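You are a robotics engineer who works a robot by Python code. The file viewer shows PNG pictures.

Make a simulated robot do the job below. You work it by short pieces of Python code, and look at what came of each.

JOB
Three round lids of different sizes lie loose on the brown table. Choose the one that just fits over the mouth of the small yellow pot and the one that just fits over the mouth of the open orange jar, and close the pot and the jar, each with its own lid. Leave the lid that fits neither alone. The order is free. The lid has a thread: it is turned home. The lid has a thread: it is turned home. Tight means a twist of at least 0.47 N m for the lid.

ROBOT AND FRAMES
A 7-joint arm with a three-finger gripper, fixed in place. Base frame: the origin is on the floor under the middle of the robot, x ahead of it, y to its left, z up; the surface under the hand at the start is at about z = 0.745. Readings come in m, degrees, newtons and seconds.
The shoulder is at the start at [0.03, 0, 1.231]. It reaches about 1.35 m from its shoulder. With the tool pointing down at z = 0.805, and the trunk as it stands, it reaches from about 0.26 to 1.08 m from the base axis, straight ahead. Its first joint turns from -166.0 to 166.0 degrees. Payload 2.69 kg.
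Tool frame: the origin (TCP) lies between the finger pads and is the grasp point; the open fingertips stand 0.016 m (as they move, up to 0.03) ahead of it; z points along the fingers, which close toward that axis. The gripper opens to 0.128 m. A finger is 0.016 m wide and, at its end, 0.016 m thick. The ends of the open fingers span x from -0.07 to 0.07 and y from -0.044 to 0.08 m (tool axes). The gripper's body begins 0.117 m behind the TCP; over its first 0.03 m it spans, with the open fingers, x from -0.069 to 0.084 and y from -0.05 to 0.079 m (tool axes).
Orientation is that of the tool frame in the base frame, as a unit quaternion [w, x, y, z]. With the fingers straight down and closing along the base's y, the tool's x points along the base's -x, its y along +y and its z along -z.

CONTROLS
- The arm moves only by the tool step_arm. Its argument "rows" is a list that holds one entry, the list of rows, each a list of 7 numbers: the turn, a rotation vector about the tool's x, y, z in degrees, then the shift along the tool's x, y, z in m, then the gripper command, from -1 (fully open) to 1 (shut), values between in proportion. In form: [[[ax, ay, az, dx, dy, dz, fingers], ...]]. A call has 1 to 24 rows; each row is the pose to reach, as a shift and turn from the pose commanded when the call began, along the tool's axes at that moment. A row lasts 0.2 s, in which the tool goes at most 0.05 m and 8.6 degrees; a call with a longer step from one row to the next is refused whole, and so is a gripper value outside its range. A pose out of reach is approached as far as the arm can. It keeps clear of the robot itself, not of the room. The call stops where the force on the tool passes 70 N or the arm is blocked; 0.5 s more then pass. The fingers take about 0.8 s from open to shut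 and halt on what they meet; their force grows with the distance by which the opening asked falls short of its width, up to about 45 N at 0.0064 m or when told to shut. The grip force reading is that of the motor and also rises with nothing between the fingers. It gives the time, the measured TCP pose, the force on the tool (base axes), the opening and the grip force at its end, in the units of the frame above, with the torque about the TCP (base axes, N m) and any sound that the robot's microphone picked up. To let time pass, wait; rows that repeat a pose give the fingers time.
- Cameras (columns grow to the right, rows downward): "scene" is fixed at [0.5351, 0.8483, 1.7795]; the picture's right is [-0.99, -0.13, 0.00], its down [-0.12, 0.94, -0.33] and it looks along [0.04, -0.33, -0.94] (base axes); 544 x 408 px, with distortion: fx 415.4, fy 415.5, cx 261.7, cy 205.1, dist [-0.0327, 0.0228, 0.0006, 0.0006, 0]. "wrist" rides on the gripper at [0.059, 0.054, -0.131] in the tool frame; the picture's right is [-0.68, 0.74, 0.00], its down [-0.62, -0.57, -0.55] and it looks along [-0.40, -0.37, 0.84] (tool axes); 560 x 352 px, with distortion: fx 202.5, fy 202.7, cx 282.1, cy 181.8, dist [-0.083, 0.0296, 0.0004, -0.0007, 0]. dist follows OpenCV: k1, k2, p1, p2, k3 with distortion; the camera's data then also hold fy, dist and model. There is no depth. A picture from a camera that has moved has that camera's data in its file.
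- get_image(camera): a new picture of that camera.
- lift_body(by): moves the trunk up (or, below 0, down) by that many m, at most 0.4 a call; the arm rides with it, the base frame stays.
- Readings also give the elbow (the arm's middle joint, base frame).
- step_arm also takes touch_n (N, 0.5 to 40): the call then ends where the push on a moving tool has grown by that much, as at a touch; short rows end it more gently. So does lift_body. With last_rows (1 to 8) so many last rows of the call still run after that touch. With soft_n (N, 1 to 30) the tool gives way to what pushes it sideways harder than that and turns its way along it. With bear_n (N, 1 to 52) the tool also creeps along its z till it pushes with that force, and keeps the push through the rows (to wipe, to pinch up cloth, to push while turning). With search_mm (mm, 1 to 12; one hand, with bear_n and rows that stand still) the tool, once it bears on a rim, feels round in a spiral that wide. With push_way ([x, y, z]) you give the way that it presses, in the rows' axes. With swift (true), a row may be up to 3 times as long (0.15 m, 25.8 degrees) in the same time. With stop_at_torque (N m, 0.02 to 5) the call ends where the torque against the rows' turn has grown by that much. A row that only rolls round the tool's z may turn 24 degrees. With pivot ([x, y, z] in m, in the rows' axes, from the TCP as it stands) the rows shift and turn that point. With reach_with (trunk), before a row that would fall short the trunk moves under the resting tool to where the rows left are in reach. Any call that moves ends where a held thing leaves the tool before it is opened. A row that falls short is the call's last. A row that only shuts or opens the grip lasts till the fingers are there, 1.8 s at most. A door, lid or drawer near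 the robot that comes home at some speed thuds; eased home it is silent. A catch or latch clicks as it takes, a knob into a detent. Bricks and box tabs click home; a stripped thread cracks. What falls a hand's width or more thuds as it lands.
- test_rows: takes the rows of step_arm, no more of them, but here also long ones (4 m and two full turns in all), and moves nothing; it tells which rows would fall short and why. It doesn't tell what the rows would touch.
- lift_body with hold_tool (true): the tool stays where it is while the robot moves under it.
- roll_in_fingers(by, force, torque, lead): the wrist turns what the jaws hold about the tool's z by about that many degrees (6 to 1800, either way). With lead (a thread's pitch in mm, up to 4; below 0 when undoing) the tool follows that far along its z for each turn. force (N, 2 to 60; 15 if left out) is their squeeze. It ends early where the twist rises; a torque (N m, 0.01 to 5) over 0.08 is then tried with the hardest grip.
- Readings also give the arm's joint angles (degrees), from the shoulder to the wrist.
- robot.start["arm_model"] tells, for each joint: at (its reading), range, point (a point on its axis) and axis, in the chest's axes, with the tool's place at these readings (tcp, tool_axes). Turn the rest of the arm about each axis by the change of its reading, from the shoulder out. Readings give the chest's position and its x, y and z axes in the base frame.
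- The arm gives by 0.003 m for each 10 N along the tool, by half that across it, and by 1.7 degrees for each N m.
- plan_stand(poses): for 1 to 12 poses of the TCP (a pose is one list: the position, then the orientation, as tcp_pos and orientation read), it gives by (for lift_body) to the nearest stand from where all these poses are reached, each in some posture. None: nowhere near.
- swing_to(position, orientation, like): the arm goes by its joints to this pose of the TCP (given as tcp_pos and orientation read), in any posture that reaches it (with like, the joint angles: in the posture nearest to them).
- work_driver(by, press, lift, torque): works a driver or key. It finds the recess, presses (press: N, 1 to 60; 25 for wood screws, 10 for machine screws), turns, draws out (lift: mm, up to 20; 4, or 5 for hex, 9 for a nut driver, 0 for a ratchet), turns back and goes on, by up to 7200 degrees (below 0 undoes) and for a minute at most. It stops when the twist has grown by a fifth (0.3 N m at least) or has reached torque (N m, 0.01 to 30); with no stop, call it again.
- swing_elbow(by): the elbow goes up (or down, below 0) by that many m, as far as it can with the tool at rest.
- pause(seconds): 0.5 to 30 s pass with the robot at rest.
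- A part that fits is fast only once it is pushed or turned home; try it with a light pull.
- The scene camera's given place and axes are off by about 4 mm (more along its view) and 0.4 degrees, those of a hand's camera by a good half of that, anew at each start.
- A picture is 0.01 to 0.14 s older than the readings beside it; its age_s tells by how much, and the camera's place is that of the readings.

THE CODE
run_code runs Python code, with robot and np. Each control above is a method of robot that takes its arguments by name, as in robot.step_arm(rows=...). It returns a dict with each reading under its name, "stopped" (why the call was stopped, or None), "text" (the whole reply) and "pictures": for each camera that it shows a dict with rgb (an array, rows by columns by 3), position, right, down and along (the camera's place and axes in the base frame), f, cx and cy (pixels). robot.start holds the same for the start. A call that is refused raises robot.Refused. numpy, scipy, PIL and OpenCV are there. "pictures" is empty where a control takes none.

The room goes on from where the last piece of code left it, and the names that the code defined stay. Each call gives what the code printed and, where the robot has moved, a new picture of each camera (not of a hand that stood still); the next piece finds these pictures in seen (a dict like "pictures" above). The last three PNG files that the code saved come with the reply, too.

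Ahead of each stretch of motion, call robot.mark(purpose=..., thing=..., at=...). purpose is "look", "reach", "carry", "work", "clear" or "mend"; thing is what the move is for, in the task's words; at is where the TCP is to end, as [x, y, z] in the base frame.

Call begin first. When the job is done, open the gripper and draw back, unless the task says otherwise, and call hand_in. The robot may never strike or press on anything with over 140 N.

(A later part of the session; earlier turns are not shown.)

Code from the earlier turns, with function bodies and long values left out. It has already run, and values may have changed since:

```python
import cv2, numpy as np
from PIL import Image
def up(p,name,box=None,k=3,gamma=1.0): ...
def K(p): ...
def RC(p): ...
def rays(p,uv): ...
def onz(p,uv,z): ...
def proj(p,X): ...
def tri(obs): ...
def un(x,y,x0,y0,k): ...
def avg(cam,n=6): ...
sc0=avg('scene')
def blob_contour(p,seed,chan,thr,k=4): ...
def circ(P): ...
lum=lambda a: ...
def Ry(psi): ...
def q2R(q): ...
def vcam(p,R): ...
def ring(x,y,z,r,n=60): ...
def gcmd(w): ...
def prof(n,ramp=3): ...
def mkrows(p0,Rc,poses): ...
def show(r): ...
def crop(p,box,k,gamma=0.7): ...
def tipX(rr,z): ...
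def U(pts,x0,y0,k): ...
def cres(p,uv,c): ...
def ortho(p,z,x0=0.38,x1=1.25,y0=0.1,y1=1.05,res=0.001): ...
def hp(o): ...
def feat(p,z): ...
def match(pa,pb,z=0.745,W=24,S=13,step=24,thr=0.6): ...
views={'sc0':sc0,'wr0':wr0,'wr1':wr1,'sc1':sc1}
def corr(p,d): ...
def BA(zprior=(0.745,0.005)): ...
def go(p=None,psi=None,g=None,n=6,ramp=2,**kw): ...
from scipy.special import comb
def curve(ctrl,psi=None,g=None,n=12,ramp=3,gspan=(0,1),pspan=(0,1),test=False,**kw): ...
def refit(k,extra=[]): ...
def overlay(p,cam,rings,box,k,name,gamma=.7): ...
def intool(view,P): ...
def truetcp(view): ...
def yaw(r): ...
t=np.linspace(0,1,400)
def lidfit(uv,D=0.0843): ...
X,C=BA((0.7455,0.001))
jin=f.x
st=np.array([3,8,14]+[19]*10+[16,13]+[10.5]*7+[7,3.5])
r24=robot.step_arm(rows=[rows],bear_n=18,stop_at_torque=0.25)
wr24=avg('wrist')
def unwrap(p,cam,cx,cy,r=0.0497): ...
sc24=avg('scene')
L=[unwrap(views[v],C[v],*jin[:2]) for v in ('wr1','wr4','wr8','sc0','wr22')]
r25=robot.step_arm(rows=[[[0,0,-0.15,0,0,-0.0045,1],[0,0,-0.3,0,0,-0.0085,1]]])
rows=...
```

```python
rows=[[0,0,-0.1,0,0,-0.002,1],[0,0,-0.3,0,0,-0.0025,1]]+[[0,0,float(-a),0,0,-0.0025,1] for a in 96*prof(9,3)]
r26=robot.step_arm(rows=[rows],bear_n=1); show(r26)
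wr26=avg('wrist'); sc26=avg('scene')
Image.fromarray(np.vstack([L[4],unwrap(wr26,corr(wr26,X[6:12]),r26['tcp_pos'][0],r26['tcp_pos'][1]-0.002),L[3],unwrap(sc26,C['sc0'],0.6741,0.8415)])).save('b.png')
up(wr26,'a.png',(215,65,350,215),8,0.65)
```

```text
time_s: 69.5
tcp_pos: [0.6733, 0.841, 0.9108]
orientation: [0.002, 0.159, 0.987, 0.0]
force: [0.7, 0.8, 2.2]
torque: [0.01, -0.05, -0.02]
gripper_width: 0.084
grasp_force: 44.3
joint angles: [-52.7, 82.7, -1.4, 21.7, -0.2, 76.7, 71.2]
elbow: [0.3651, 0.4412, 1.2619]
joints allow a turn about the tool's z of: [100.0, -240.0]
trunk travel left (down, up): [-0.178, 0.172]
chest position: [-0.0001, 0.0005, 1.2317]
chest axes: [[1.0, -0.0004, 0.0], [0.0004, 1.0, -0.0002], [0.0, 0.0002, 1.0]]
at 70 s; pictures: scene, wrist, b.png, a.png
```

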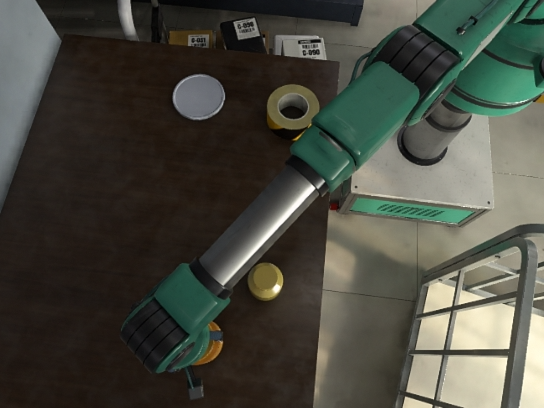

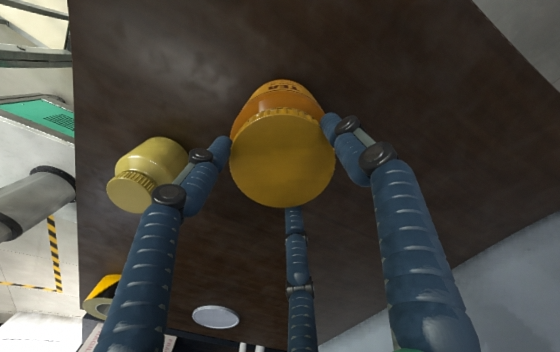

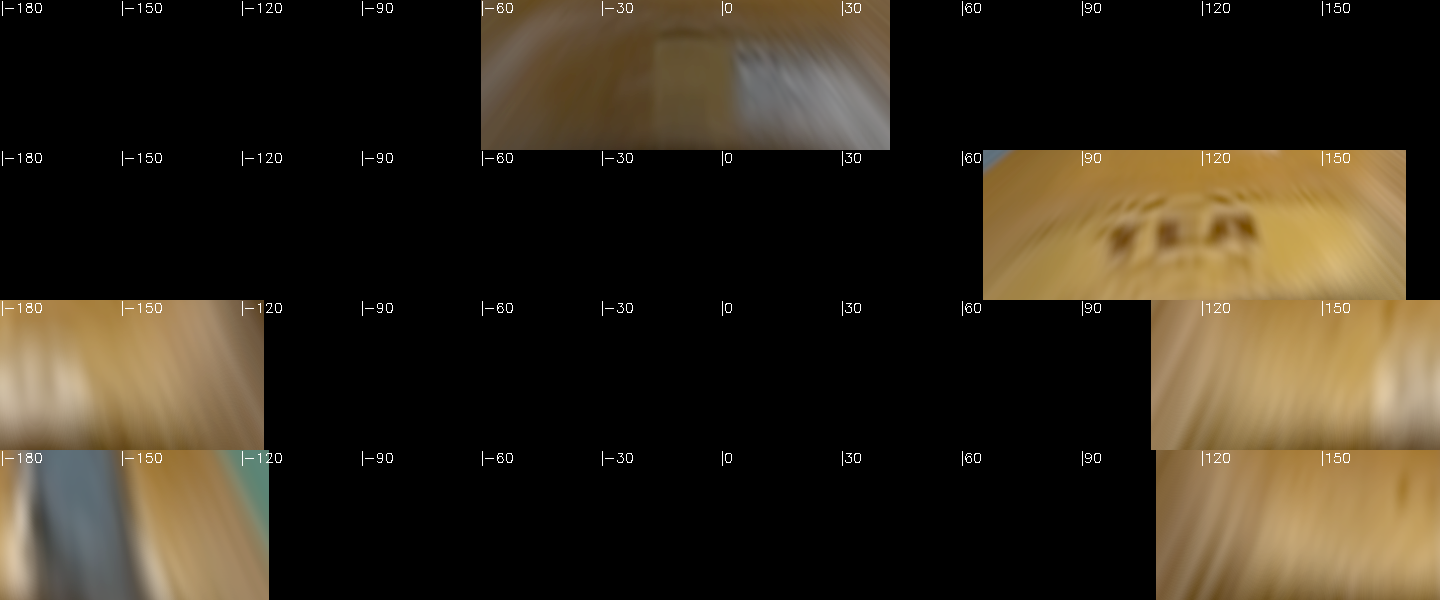

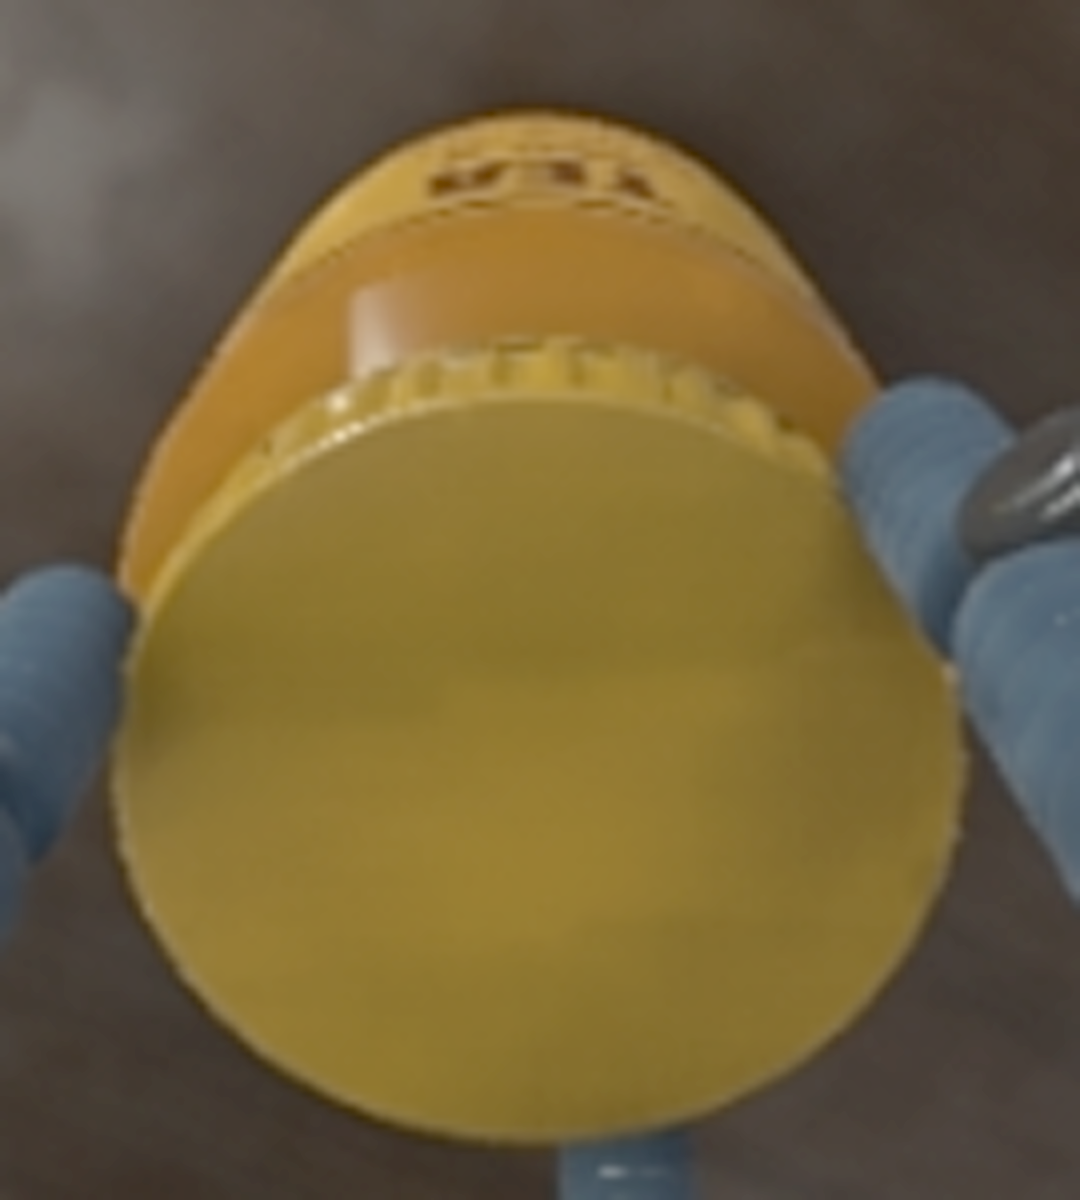

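```python
robot.mark(purpose='work',thing='tighten the middle lid on the orange jar',at=[0.6735,0.842,0.909])
angs=[0.05,0.1,0.3,0.6,1.2]+list(np.arange(3,28,2.0))+[28]
rows=[[0,0,float(a),0,0,0,1] for a in angs]
r27=robot.step_arm(rows=[rows],bear_n=50,stop_at_torque=0.72); show(r27)
wr27=avg('wrist')
Image.fromarray(np.vstack([unwrap(w,corr(w,X[6:12]),r['tcp_pos'][0],r['tcp_pos'][1]) for w,r in[(wr26,r26),(wr27,r27)]])).save('b.png')
up(wr27,'a.png',(215,65,350,215),8,0.65)
```

```text
time_s: 75.4
tcp_pos: [0.6759, 0.8463, 0.9101]
orientation: [-0.003, 0.388, 0.922, 0.009]
force: [-3.1, -2.4, 45.7]
torque: [0.19, 0.28, 0.47]
gripper_width: 0.084
grasp_force: 44.6
joint angles: [-52.6, 85.5, -2.8, 18.6, 0.4, 77.8, 98.1]
elbow: [0.3664, 0.4394, 1.245]
joints allow a turn about the tool's z of: [70.0, -270.0]
trunk travel left (down, up): [-0.178, 0.172]
chest position: [-0.0024, -0.0016, 1.2308]
chest axes: [[1.0, -0.0004, 0.0014], [0.0004, 1.0, 0.0017], [-0.0014, -0.0017, 1.0]]
at 75 s; pictures: scene, wrist, b.png, a.png
```

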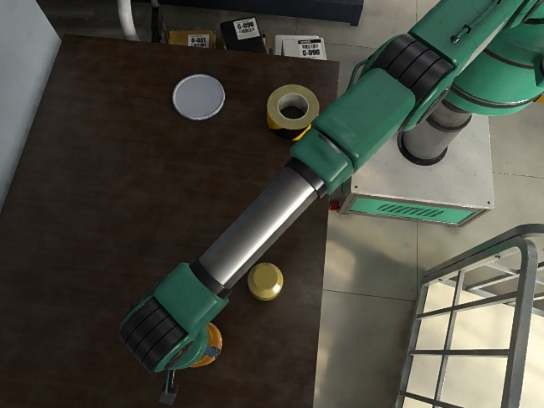

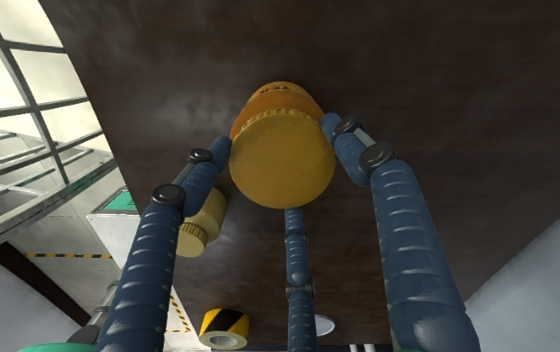

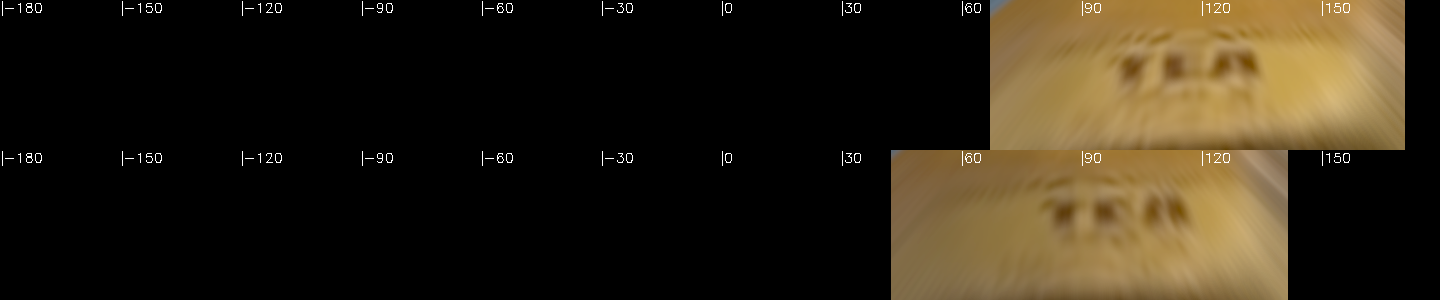

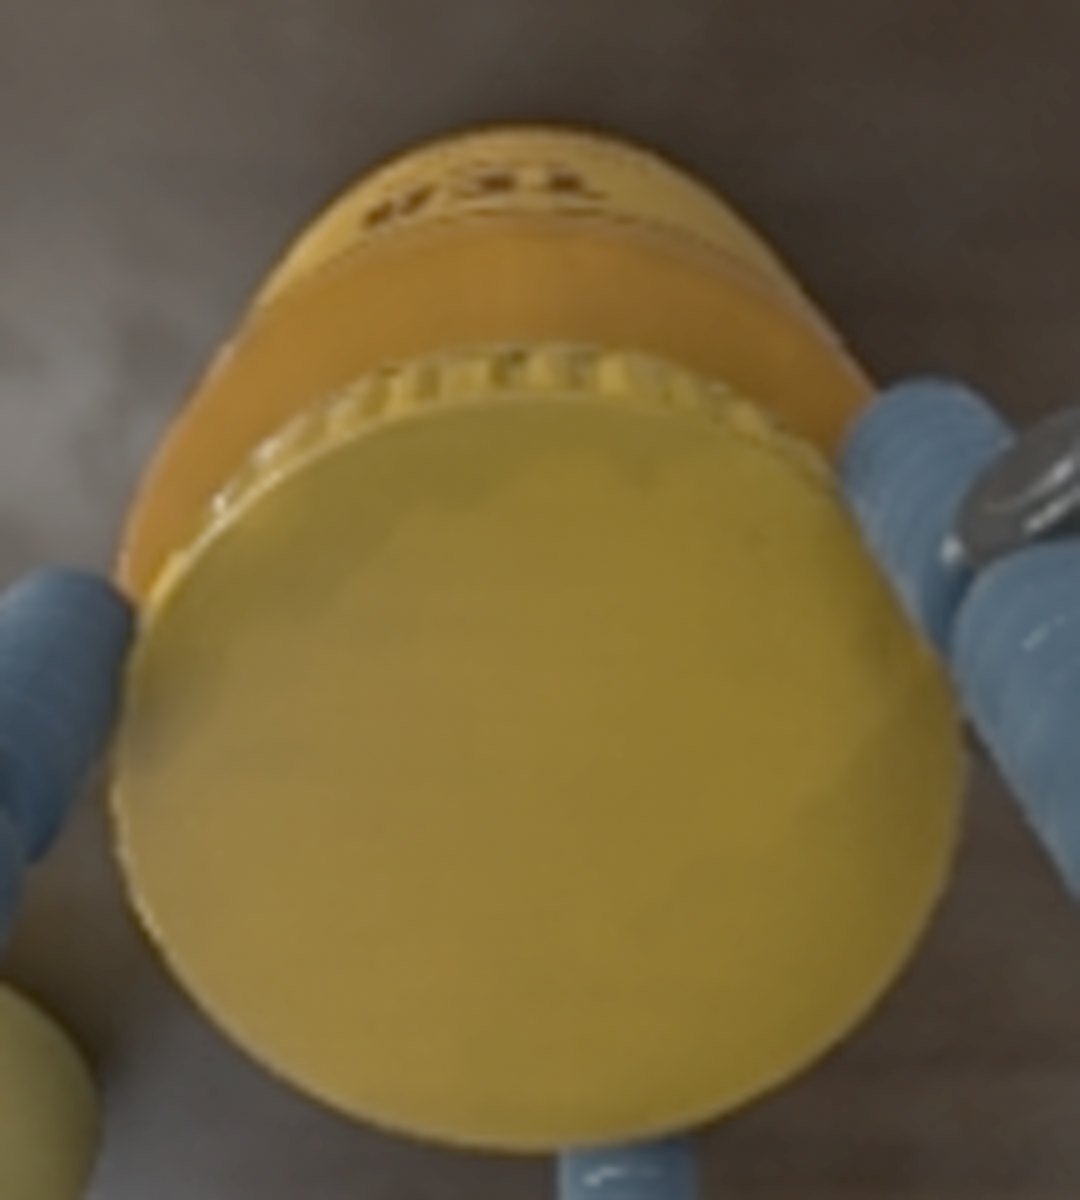

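```python
r28=robot.step_arm(rows=[[[0,0,0.1,0,0,0.002,1],[0,0,0.2,0,0,0.0045,1],[0,0,0.3,0,0,0.0065,1]]]); show(r28)
```

```text
time_s: 76.3
tcp_pos: [0.6761, 0.846, 0.91]
orientation: [-0.002, 0.391, 0.92, 0.012]
force: [-4.2, -1.0, 59.3]
torque: [-0.05, 0.27, 0.38]
gripper_width: 0.084
grasp_force: 44.8
joint angles: [-52.5, 85.5, -2.6, 18.7, 0.5, 77.4, 98.6]
elbow: [0.3672, 0.4381, 1.2425]
joints allow a turn about the tool's z of: [70.0, -270.0]
trunk travel left (down, up): [-0.178, 0.172]
chest position: [-0.0028, -0.0028, 1.2308]
chest axes: [[1.0, -0.0004, 0.002], [0.0004, 1.0, 0.0025], [-0.002, -0.0025, 1.0]]
at 76 s; pictures: scene, wrist
```

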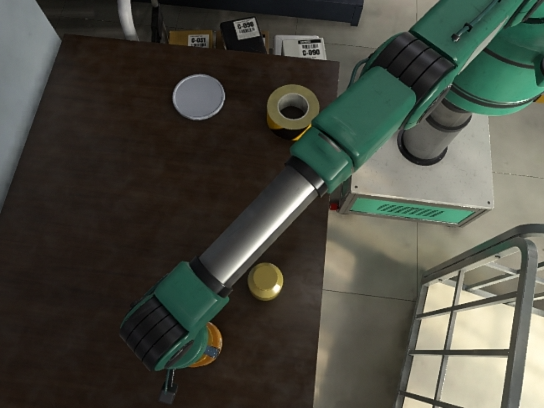

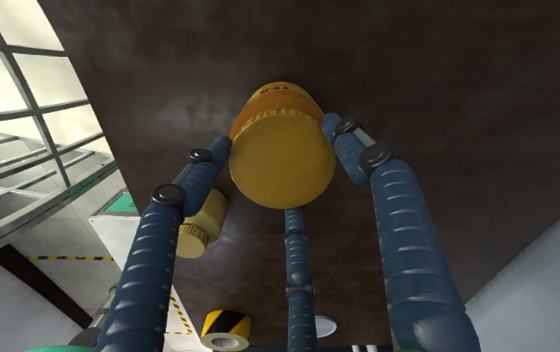

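```python
angs=[1,3,5,7,9,11,12]
rows=[[0,0,float(a),0,0,float(min(0.0015,0.0005*(i+1))),1] for i,a in enumerate(angs)]
r29=robot.step_arm(rows=[rows],stop_at_torque=0.38); show(r29)
wr29=avg('wrist')
Image.fromarray(np.vstack([unwrap(w,corr(w,X[6:12]),r['tcp_pos'][0],r['tcp_pos'][1]) for w,r in[(wr26,r26),(wr27,r27),(wr29,r29)]])).save('b.png')
Image.fromarray(np.vstack([crop(w,(225,72,340,130),10) for w in (wr26,wr27,wr29)])).save('a.png')
```

```text
time_s: 79.2
tcp_pos: [0.6756, 0.8475, 0.9076]
orientation: [0.001, 0.483, 0.875, 0.014]
force: [-1.1, -0.1, 56.1]
torque: [-0.05, 0.07, 0.62]
gripper_width: 0.084
grasp_force: 44.6
joint angles: [-52.7, 85.4, -2.4, 18.6, 0.1, 77.1, 110.5]
elbow: [0.3667, 0.4411, 1.2414]
joints allow a turn about the tool's z of: [60.0, -280.0]
trunk travel left (down, up): [-0.178, 0.172]
chest position: [-0.0026, -0.0025, 1.2306]
chest axes: [[1.0, -0.0004, 0.0018], [0.0004, 1.0, 0.0021], [-0.0018, -0.0021, 1.0]]
at 79 s; pictures: scene, wrist, b.png, a.png
```

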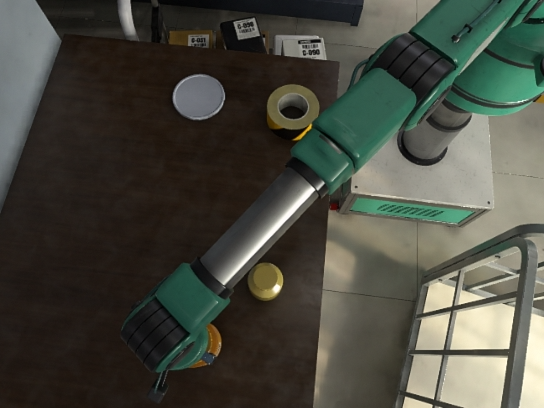

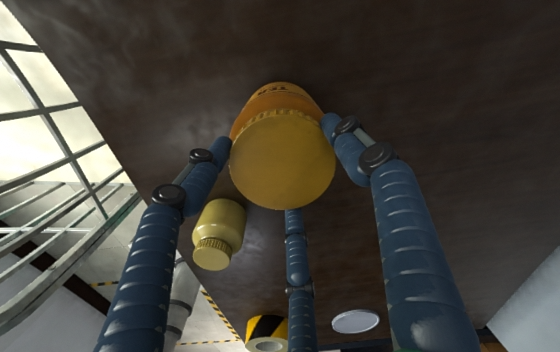

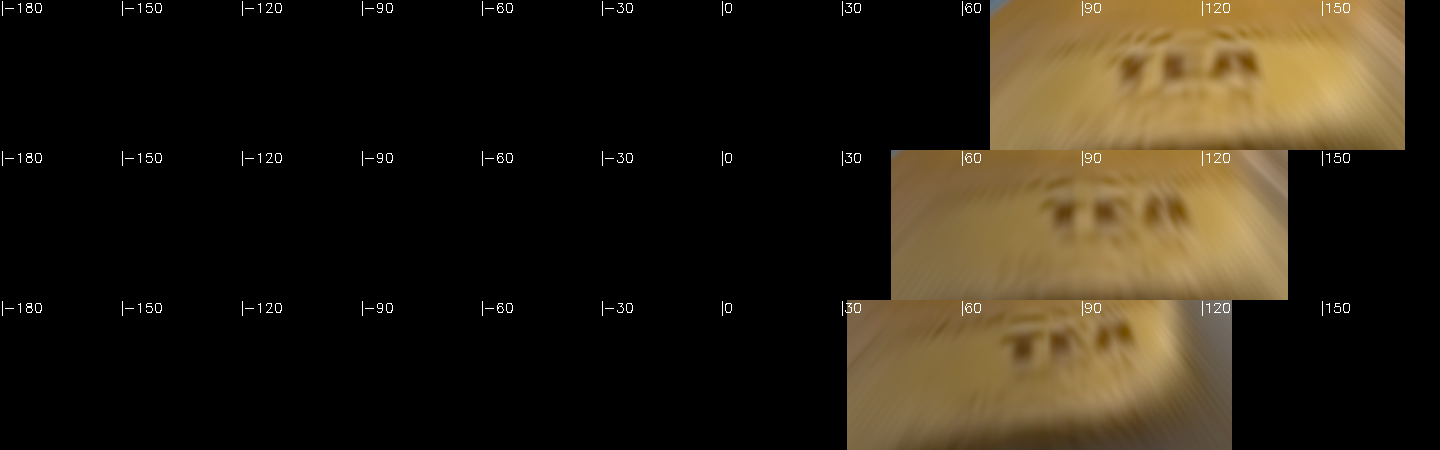

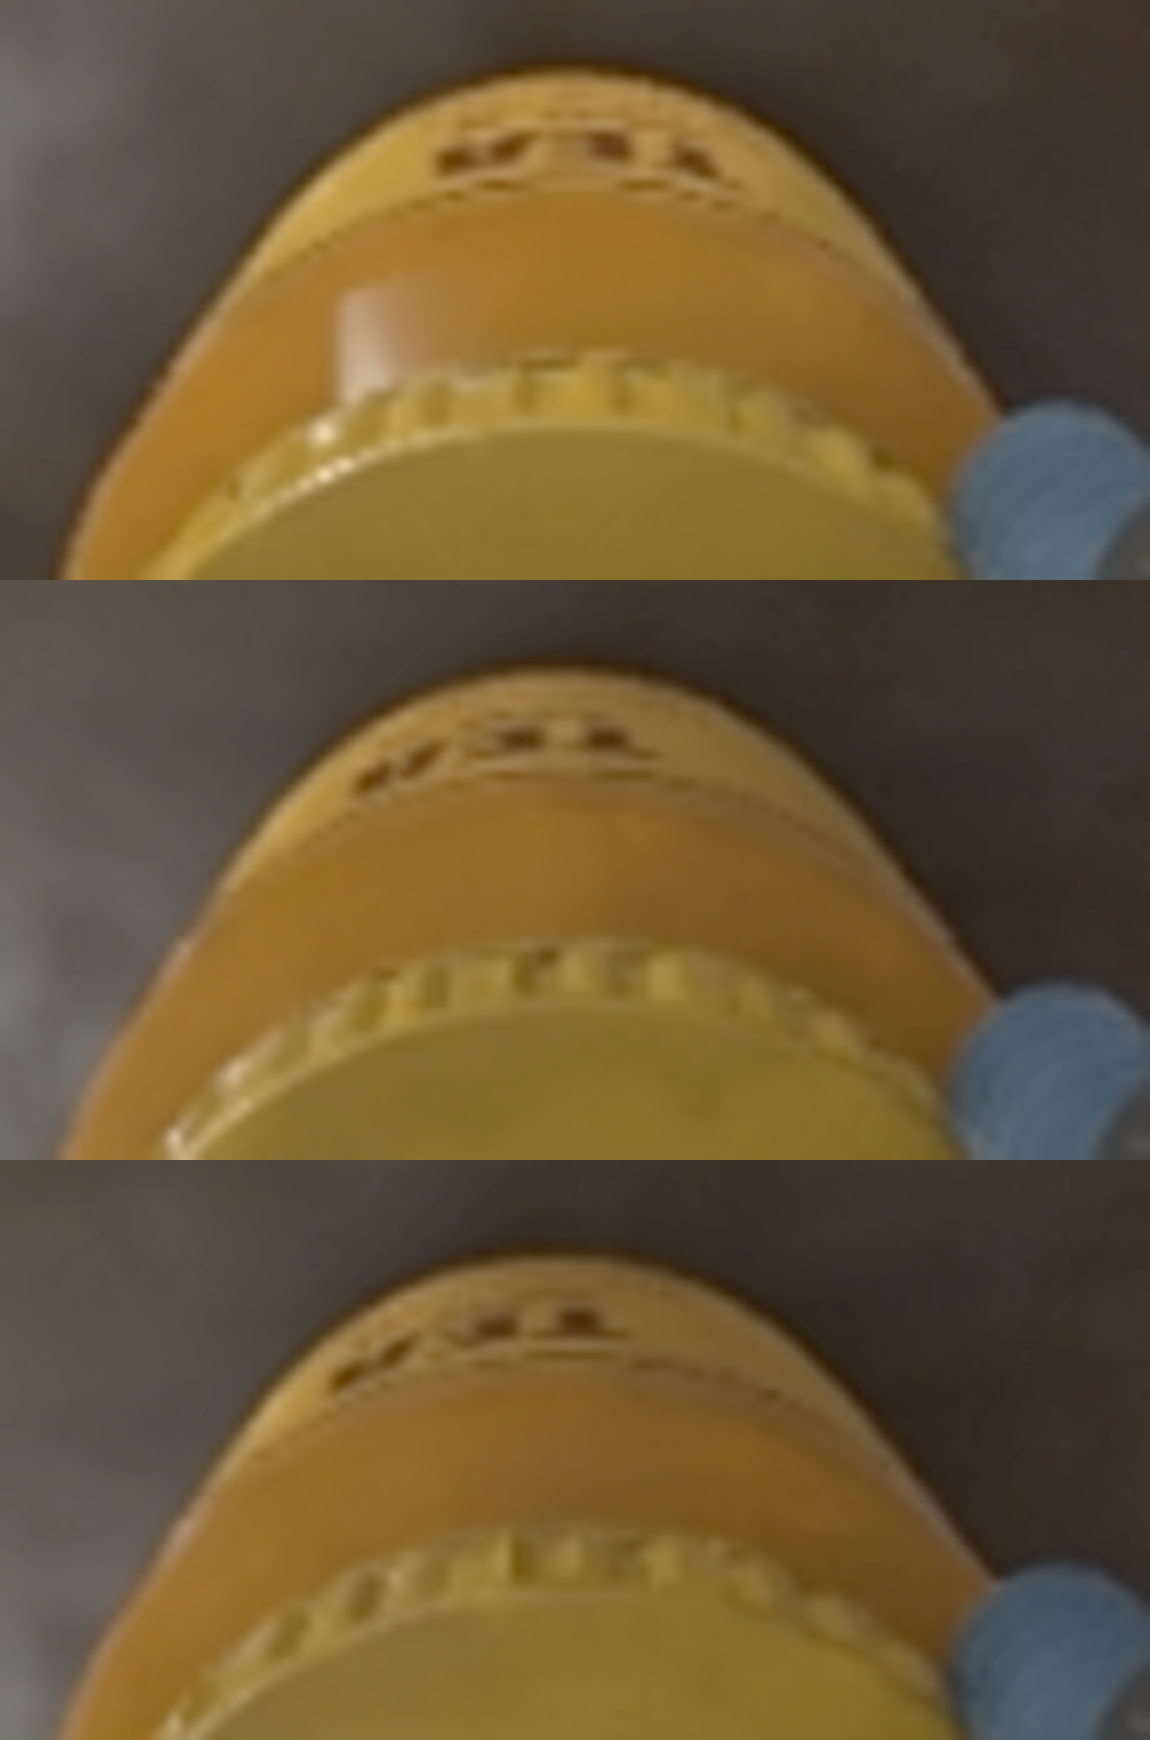

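```python
robot.mark(purpose='clear',thing='middle lid on the orange jar',at=[0.70,0.62,1.05])
r30=robot.step_arm(rows=[[[0,0,-0.5,0,0,-0.006,1],[0,0,-0.9,0,0,-0.014,1],[0,0,-1.1,0,0,-0.021,1],[0,0,-1.1,0,0,-0.025,1]]]); show(r30)
if r30['tcp_pos'][2]<0.9112 and -1<r30['force'][2]<13:
    r31=robot.step_arm(rows=[[[0,0,0,0,0,0,gcmd(0.115)]]]); show(r31)
```

```text
time_s: 80.1
tcp_pos: [0.6753, 0.8473, 0.9077]
orientation: [0.002, 0.486, 0.874, 0.013]
force: [3.0, 5.1, 21.8]
torque: [0.56, -0.19, -0.02]
gripper_width: 0.084
grasp_force: 43.6
joint angles: [-52.7, 83.1, -0.9, 20.7, 0.0, 75.6, 110.7]
elbow: [0.3642, 0.4424, 1.2597]
joints allow a turn about the tool's z of: [60.0, -280.0]
trunk travel left (down, up): [-0.178, 0.172]
chest position: [-0.0007, 0.0, 1.23]
chest axes: [[1.0, -0.0004, 0.0006], [0.0004, 1.0, 0.0007], [-0.0006, -0.0007, 1.0]]
at 80 s; pictures: scene, wrist
```

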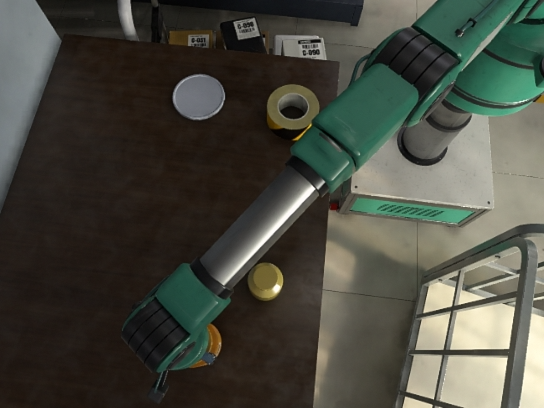

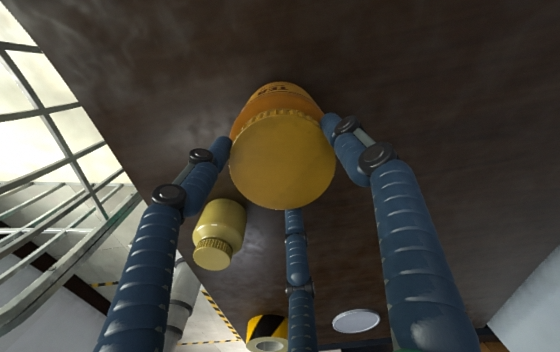

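```python
d=q2R(r30['orientation']).T@np.array([0.0008,0.0014,0.010])
r31=robot.step_arm(rows=[[[0,0,0,*map(float,d*.55),1],[0,0,0,*map(float,d),1]]]); show(r31)
if r31['tcp_pos'][2]<0.9112 and -1<r31['force'][2]<13:
    r32=robot.step_arm(rows=[[[0,0,0,0,0,0,gcmd(0.12)]]]); show(r32)
```

```text
time_s: 80.8
tcp_pos: [0.676, 0.8477, 0.9079]
orientation: [0.002, 0.485, 0.874, 0.01]
force: [0.7, 2.4, 7.2]
torque: [0.67, -0.22, 0.04]
gripper_width: 0.084
grasp_force: 43.6
joint angles: [-52.7, 84.6, -2.1, 19.3, 0.0, 77.1, 110.6]
elbow: [0.3665, 0.4417, 1.2479]
joints allow a turn about the tool's z of: [60.0, -280.0]
trunk travel left (down, up): [-0.178, 0.172]
chest position: [0.0003, 0.0004, 1.2302]
chest axes: [[1.0, -0.0004, 0.0001], [0.0004, 1.0, 0.0001], [-0.0001, -0.0001, 1.0]]
time_s: 82.5
tcp_pos: [0.676, 0.8478, 0.9077]
orientation: [0.0, 0.485, 0.875, 0.009]
force: [-0.8, 0.3, -0.3]
mean force: [0.22, -0.25, 0.62]
torque: [-0.02, 0.0, 0.01]
gripper_width: 0.1195
grasp_force: 0.1
joint angles: [-52.7, 84.6, -2.1, 19.3, 0.0, 77.1, 110.6]
elbow: [0.3665, 0.4417, 1.2479]
joints allow a turn about the tool's z of: [20.0, -80.0]
trunk travel left (down, up): [-0.178, 0.172]
chest position: [0.0006, 0.0007, 1.2303]
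chest axes: [[1.0, -0.0004, -0.0001], [0.0004, 1.0, -0.0002], [0.0001, 0.0002, 1.0]]
at 83 s; pictures: scene, wrist
```

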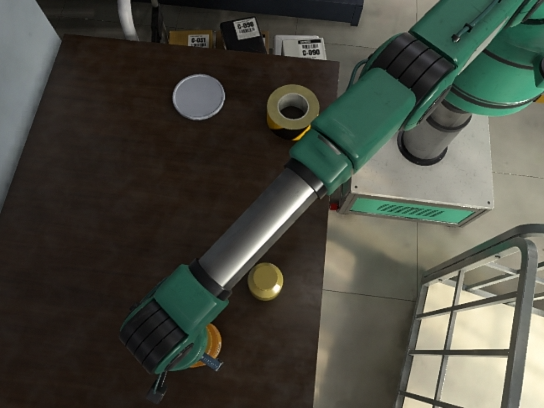

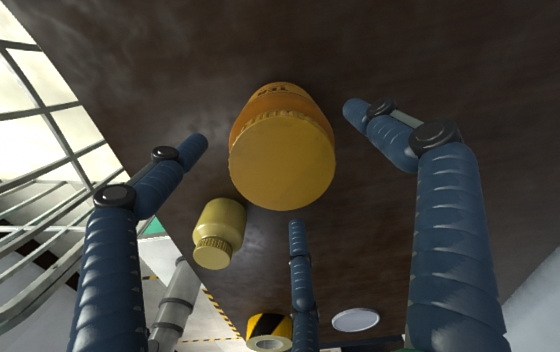

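```python
p0=np.array(r32['tcp_pos']); Rn=q2R(r32['orientation'])
Pc=np.array([p0,p0+[0,0,0.085],[0.68,0.78,1.03],[0.72,0.60,1.04]])
B=sum(comb(3,i)*(t**i*(1-t)**(3-i))[:,None]*Pc[i] for i in range(4)); Ls=np.r_[0,np.cumsum(np.linalg.norm(np.diff(B,axis=0),axis=1))]
poses=[(np.array([np.interp(u*Ls[-1],Ls,B[:,k]) for k in range(3)]),Rn,-1.0) for u in prof(12,3)]
rows=mkrows(p0,Rn,poses); tt=robot.test_rows(rows=rows)['text']; print(tt)
if tt.startswith('every'):
    robot.mark(purpose='clear',thing='closed orange jar',at=[0.72,0.60,1.04])
    r33=robot.step_arm(rows=rows); show(r33)
    scE=avg('scene'); Image.fromarray(np.hstack([crop(sc0,(140,60,340,380),4),crop(scE,(140,60,340,380),4)])).save('a.png')
```

```text
every row is in reach
time_s: 85.4
tcp_pos: [0.7189, 0.5977, 1.0391]
orientation: [0.002, 0.485, 0.874, -0.001]
force: [0.3, 0.2, 0.3]
torque: [0.02, -0.01, -0.01]
gripper_width: 0.1276
grasp_force: 0.1
joint angles: [-41.1, 42.9, 16.7, 60.2, -0.3, 60.1, 99.2]
elbow: [0.369, 0.2924, 1.5352]
joints allow a turn about the tool's z of: [70.0, -270.0]
trunk travel left (down, up): [-0.178, 0.172]
chest position: [0.0007, 0.0008, 1.2303]
chest axes: [[1.0, -0.0004, -0.0002], [0.0004, 1.0, -0.0002], [0.0002, 0.0002, 1.0]]
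at 85 s; pictures: scene, wrist, a.png
```

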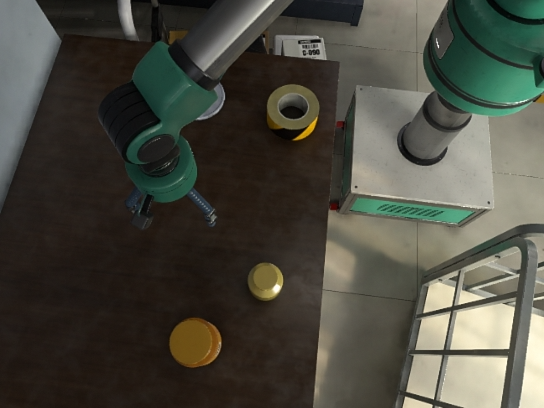

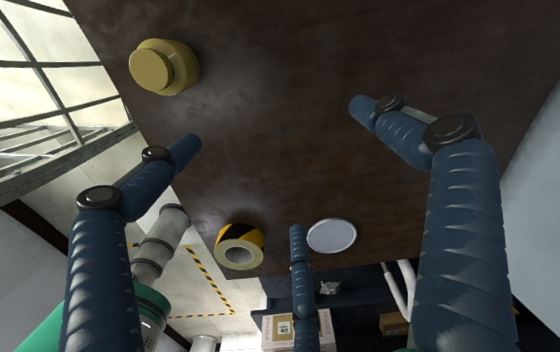

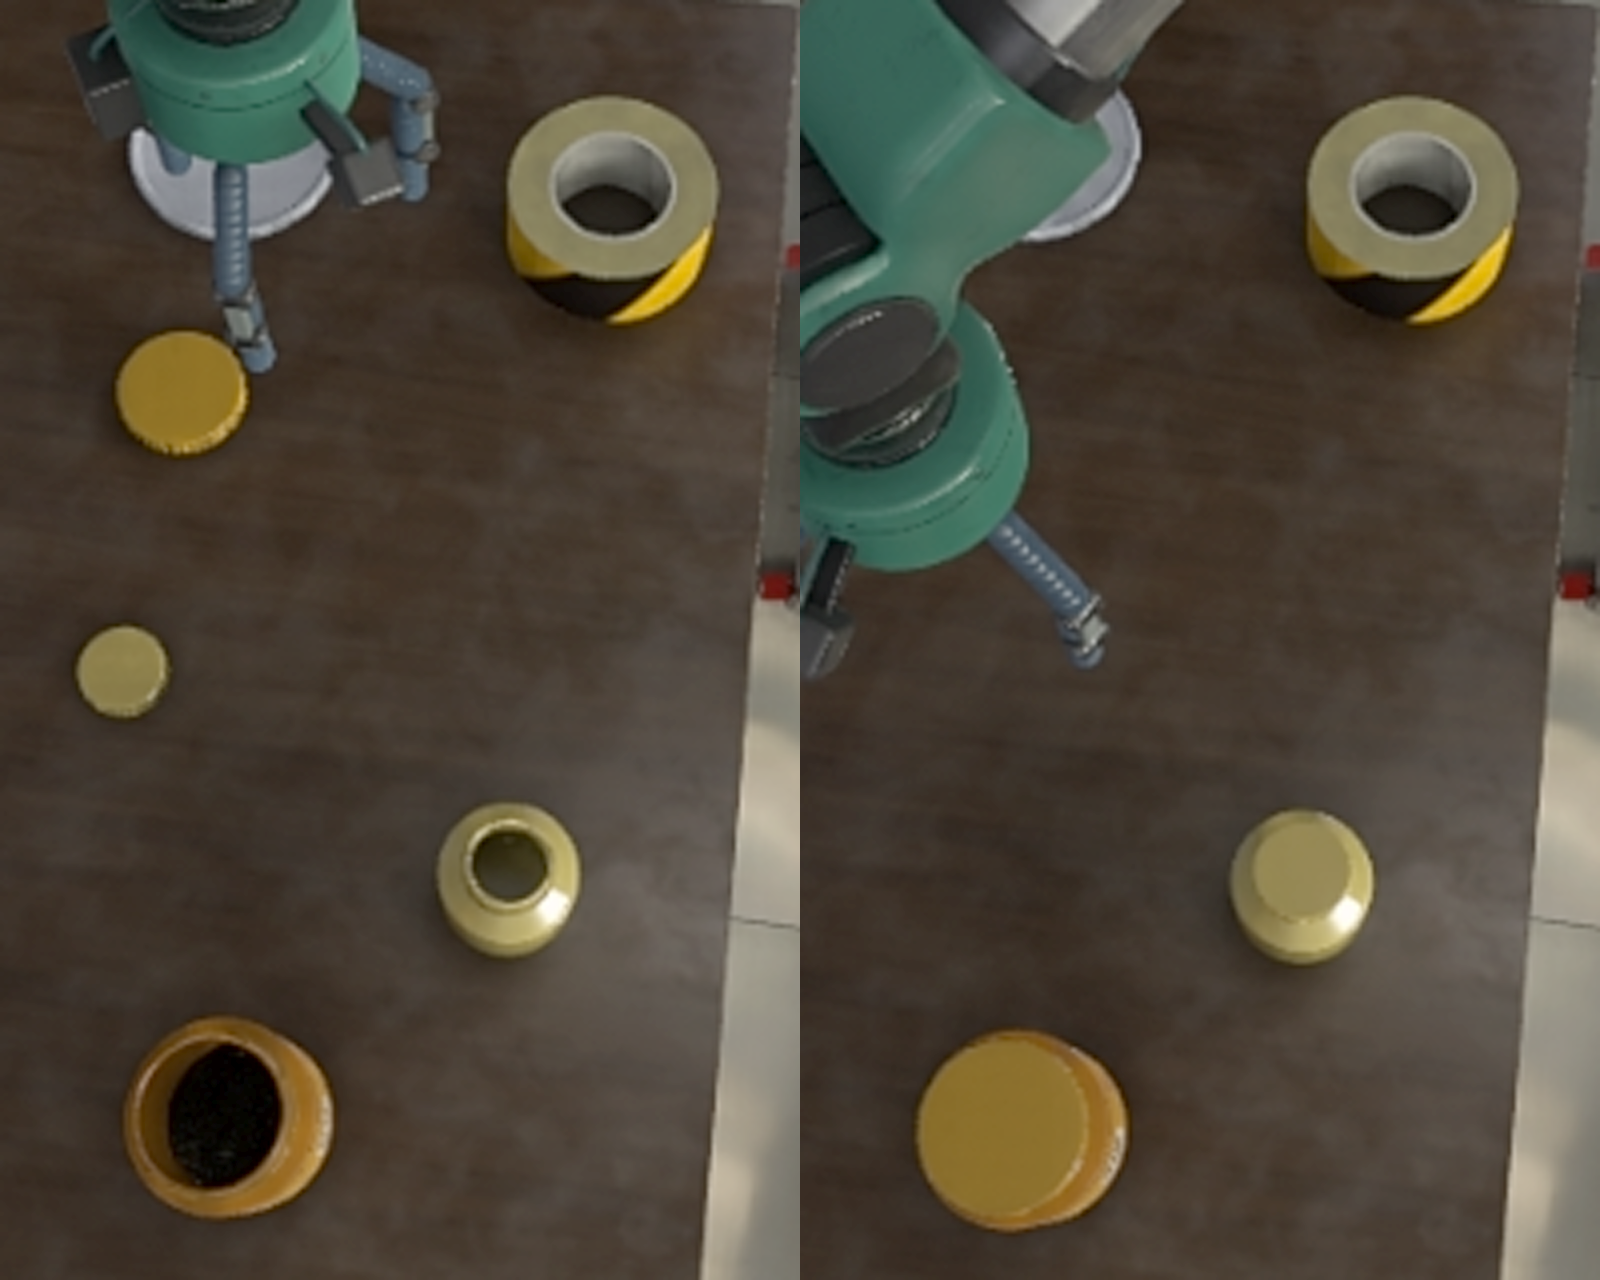

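Request:
hand_in()

```text
Handed in.
```

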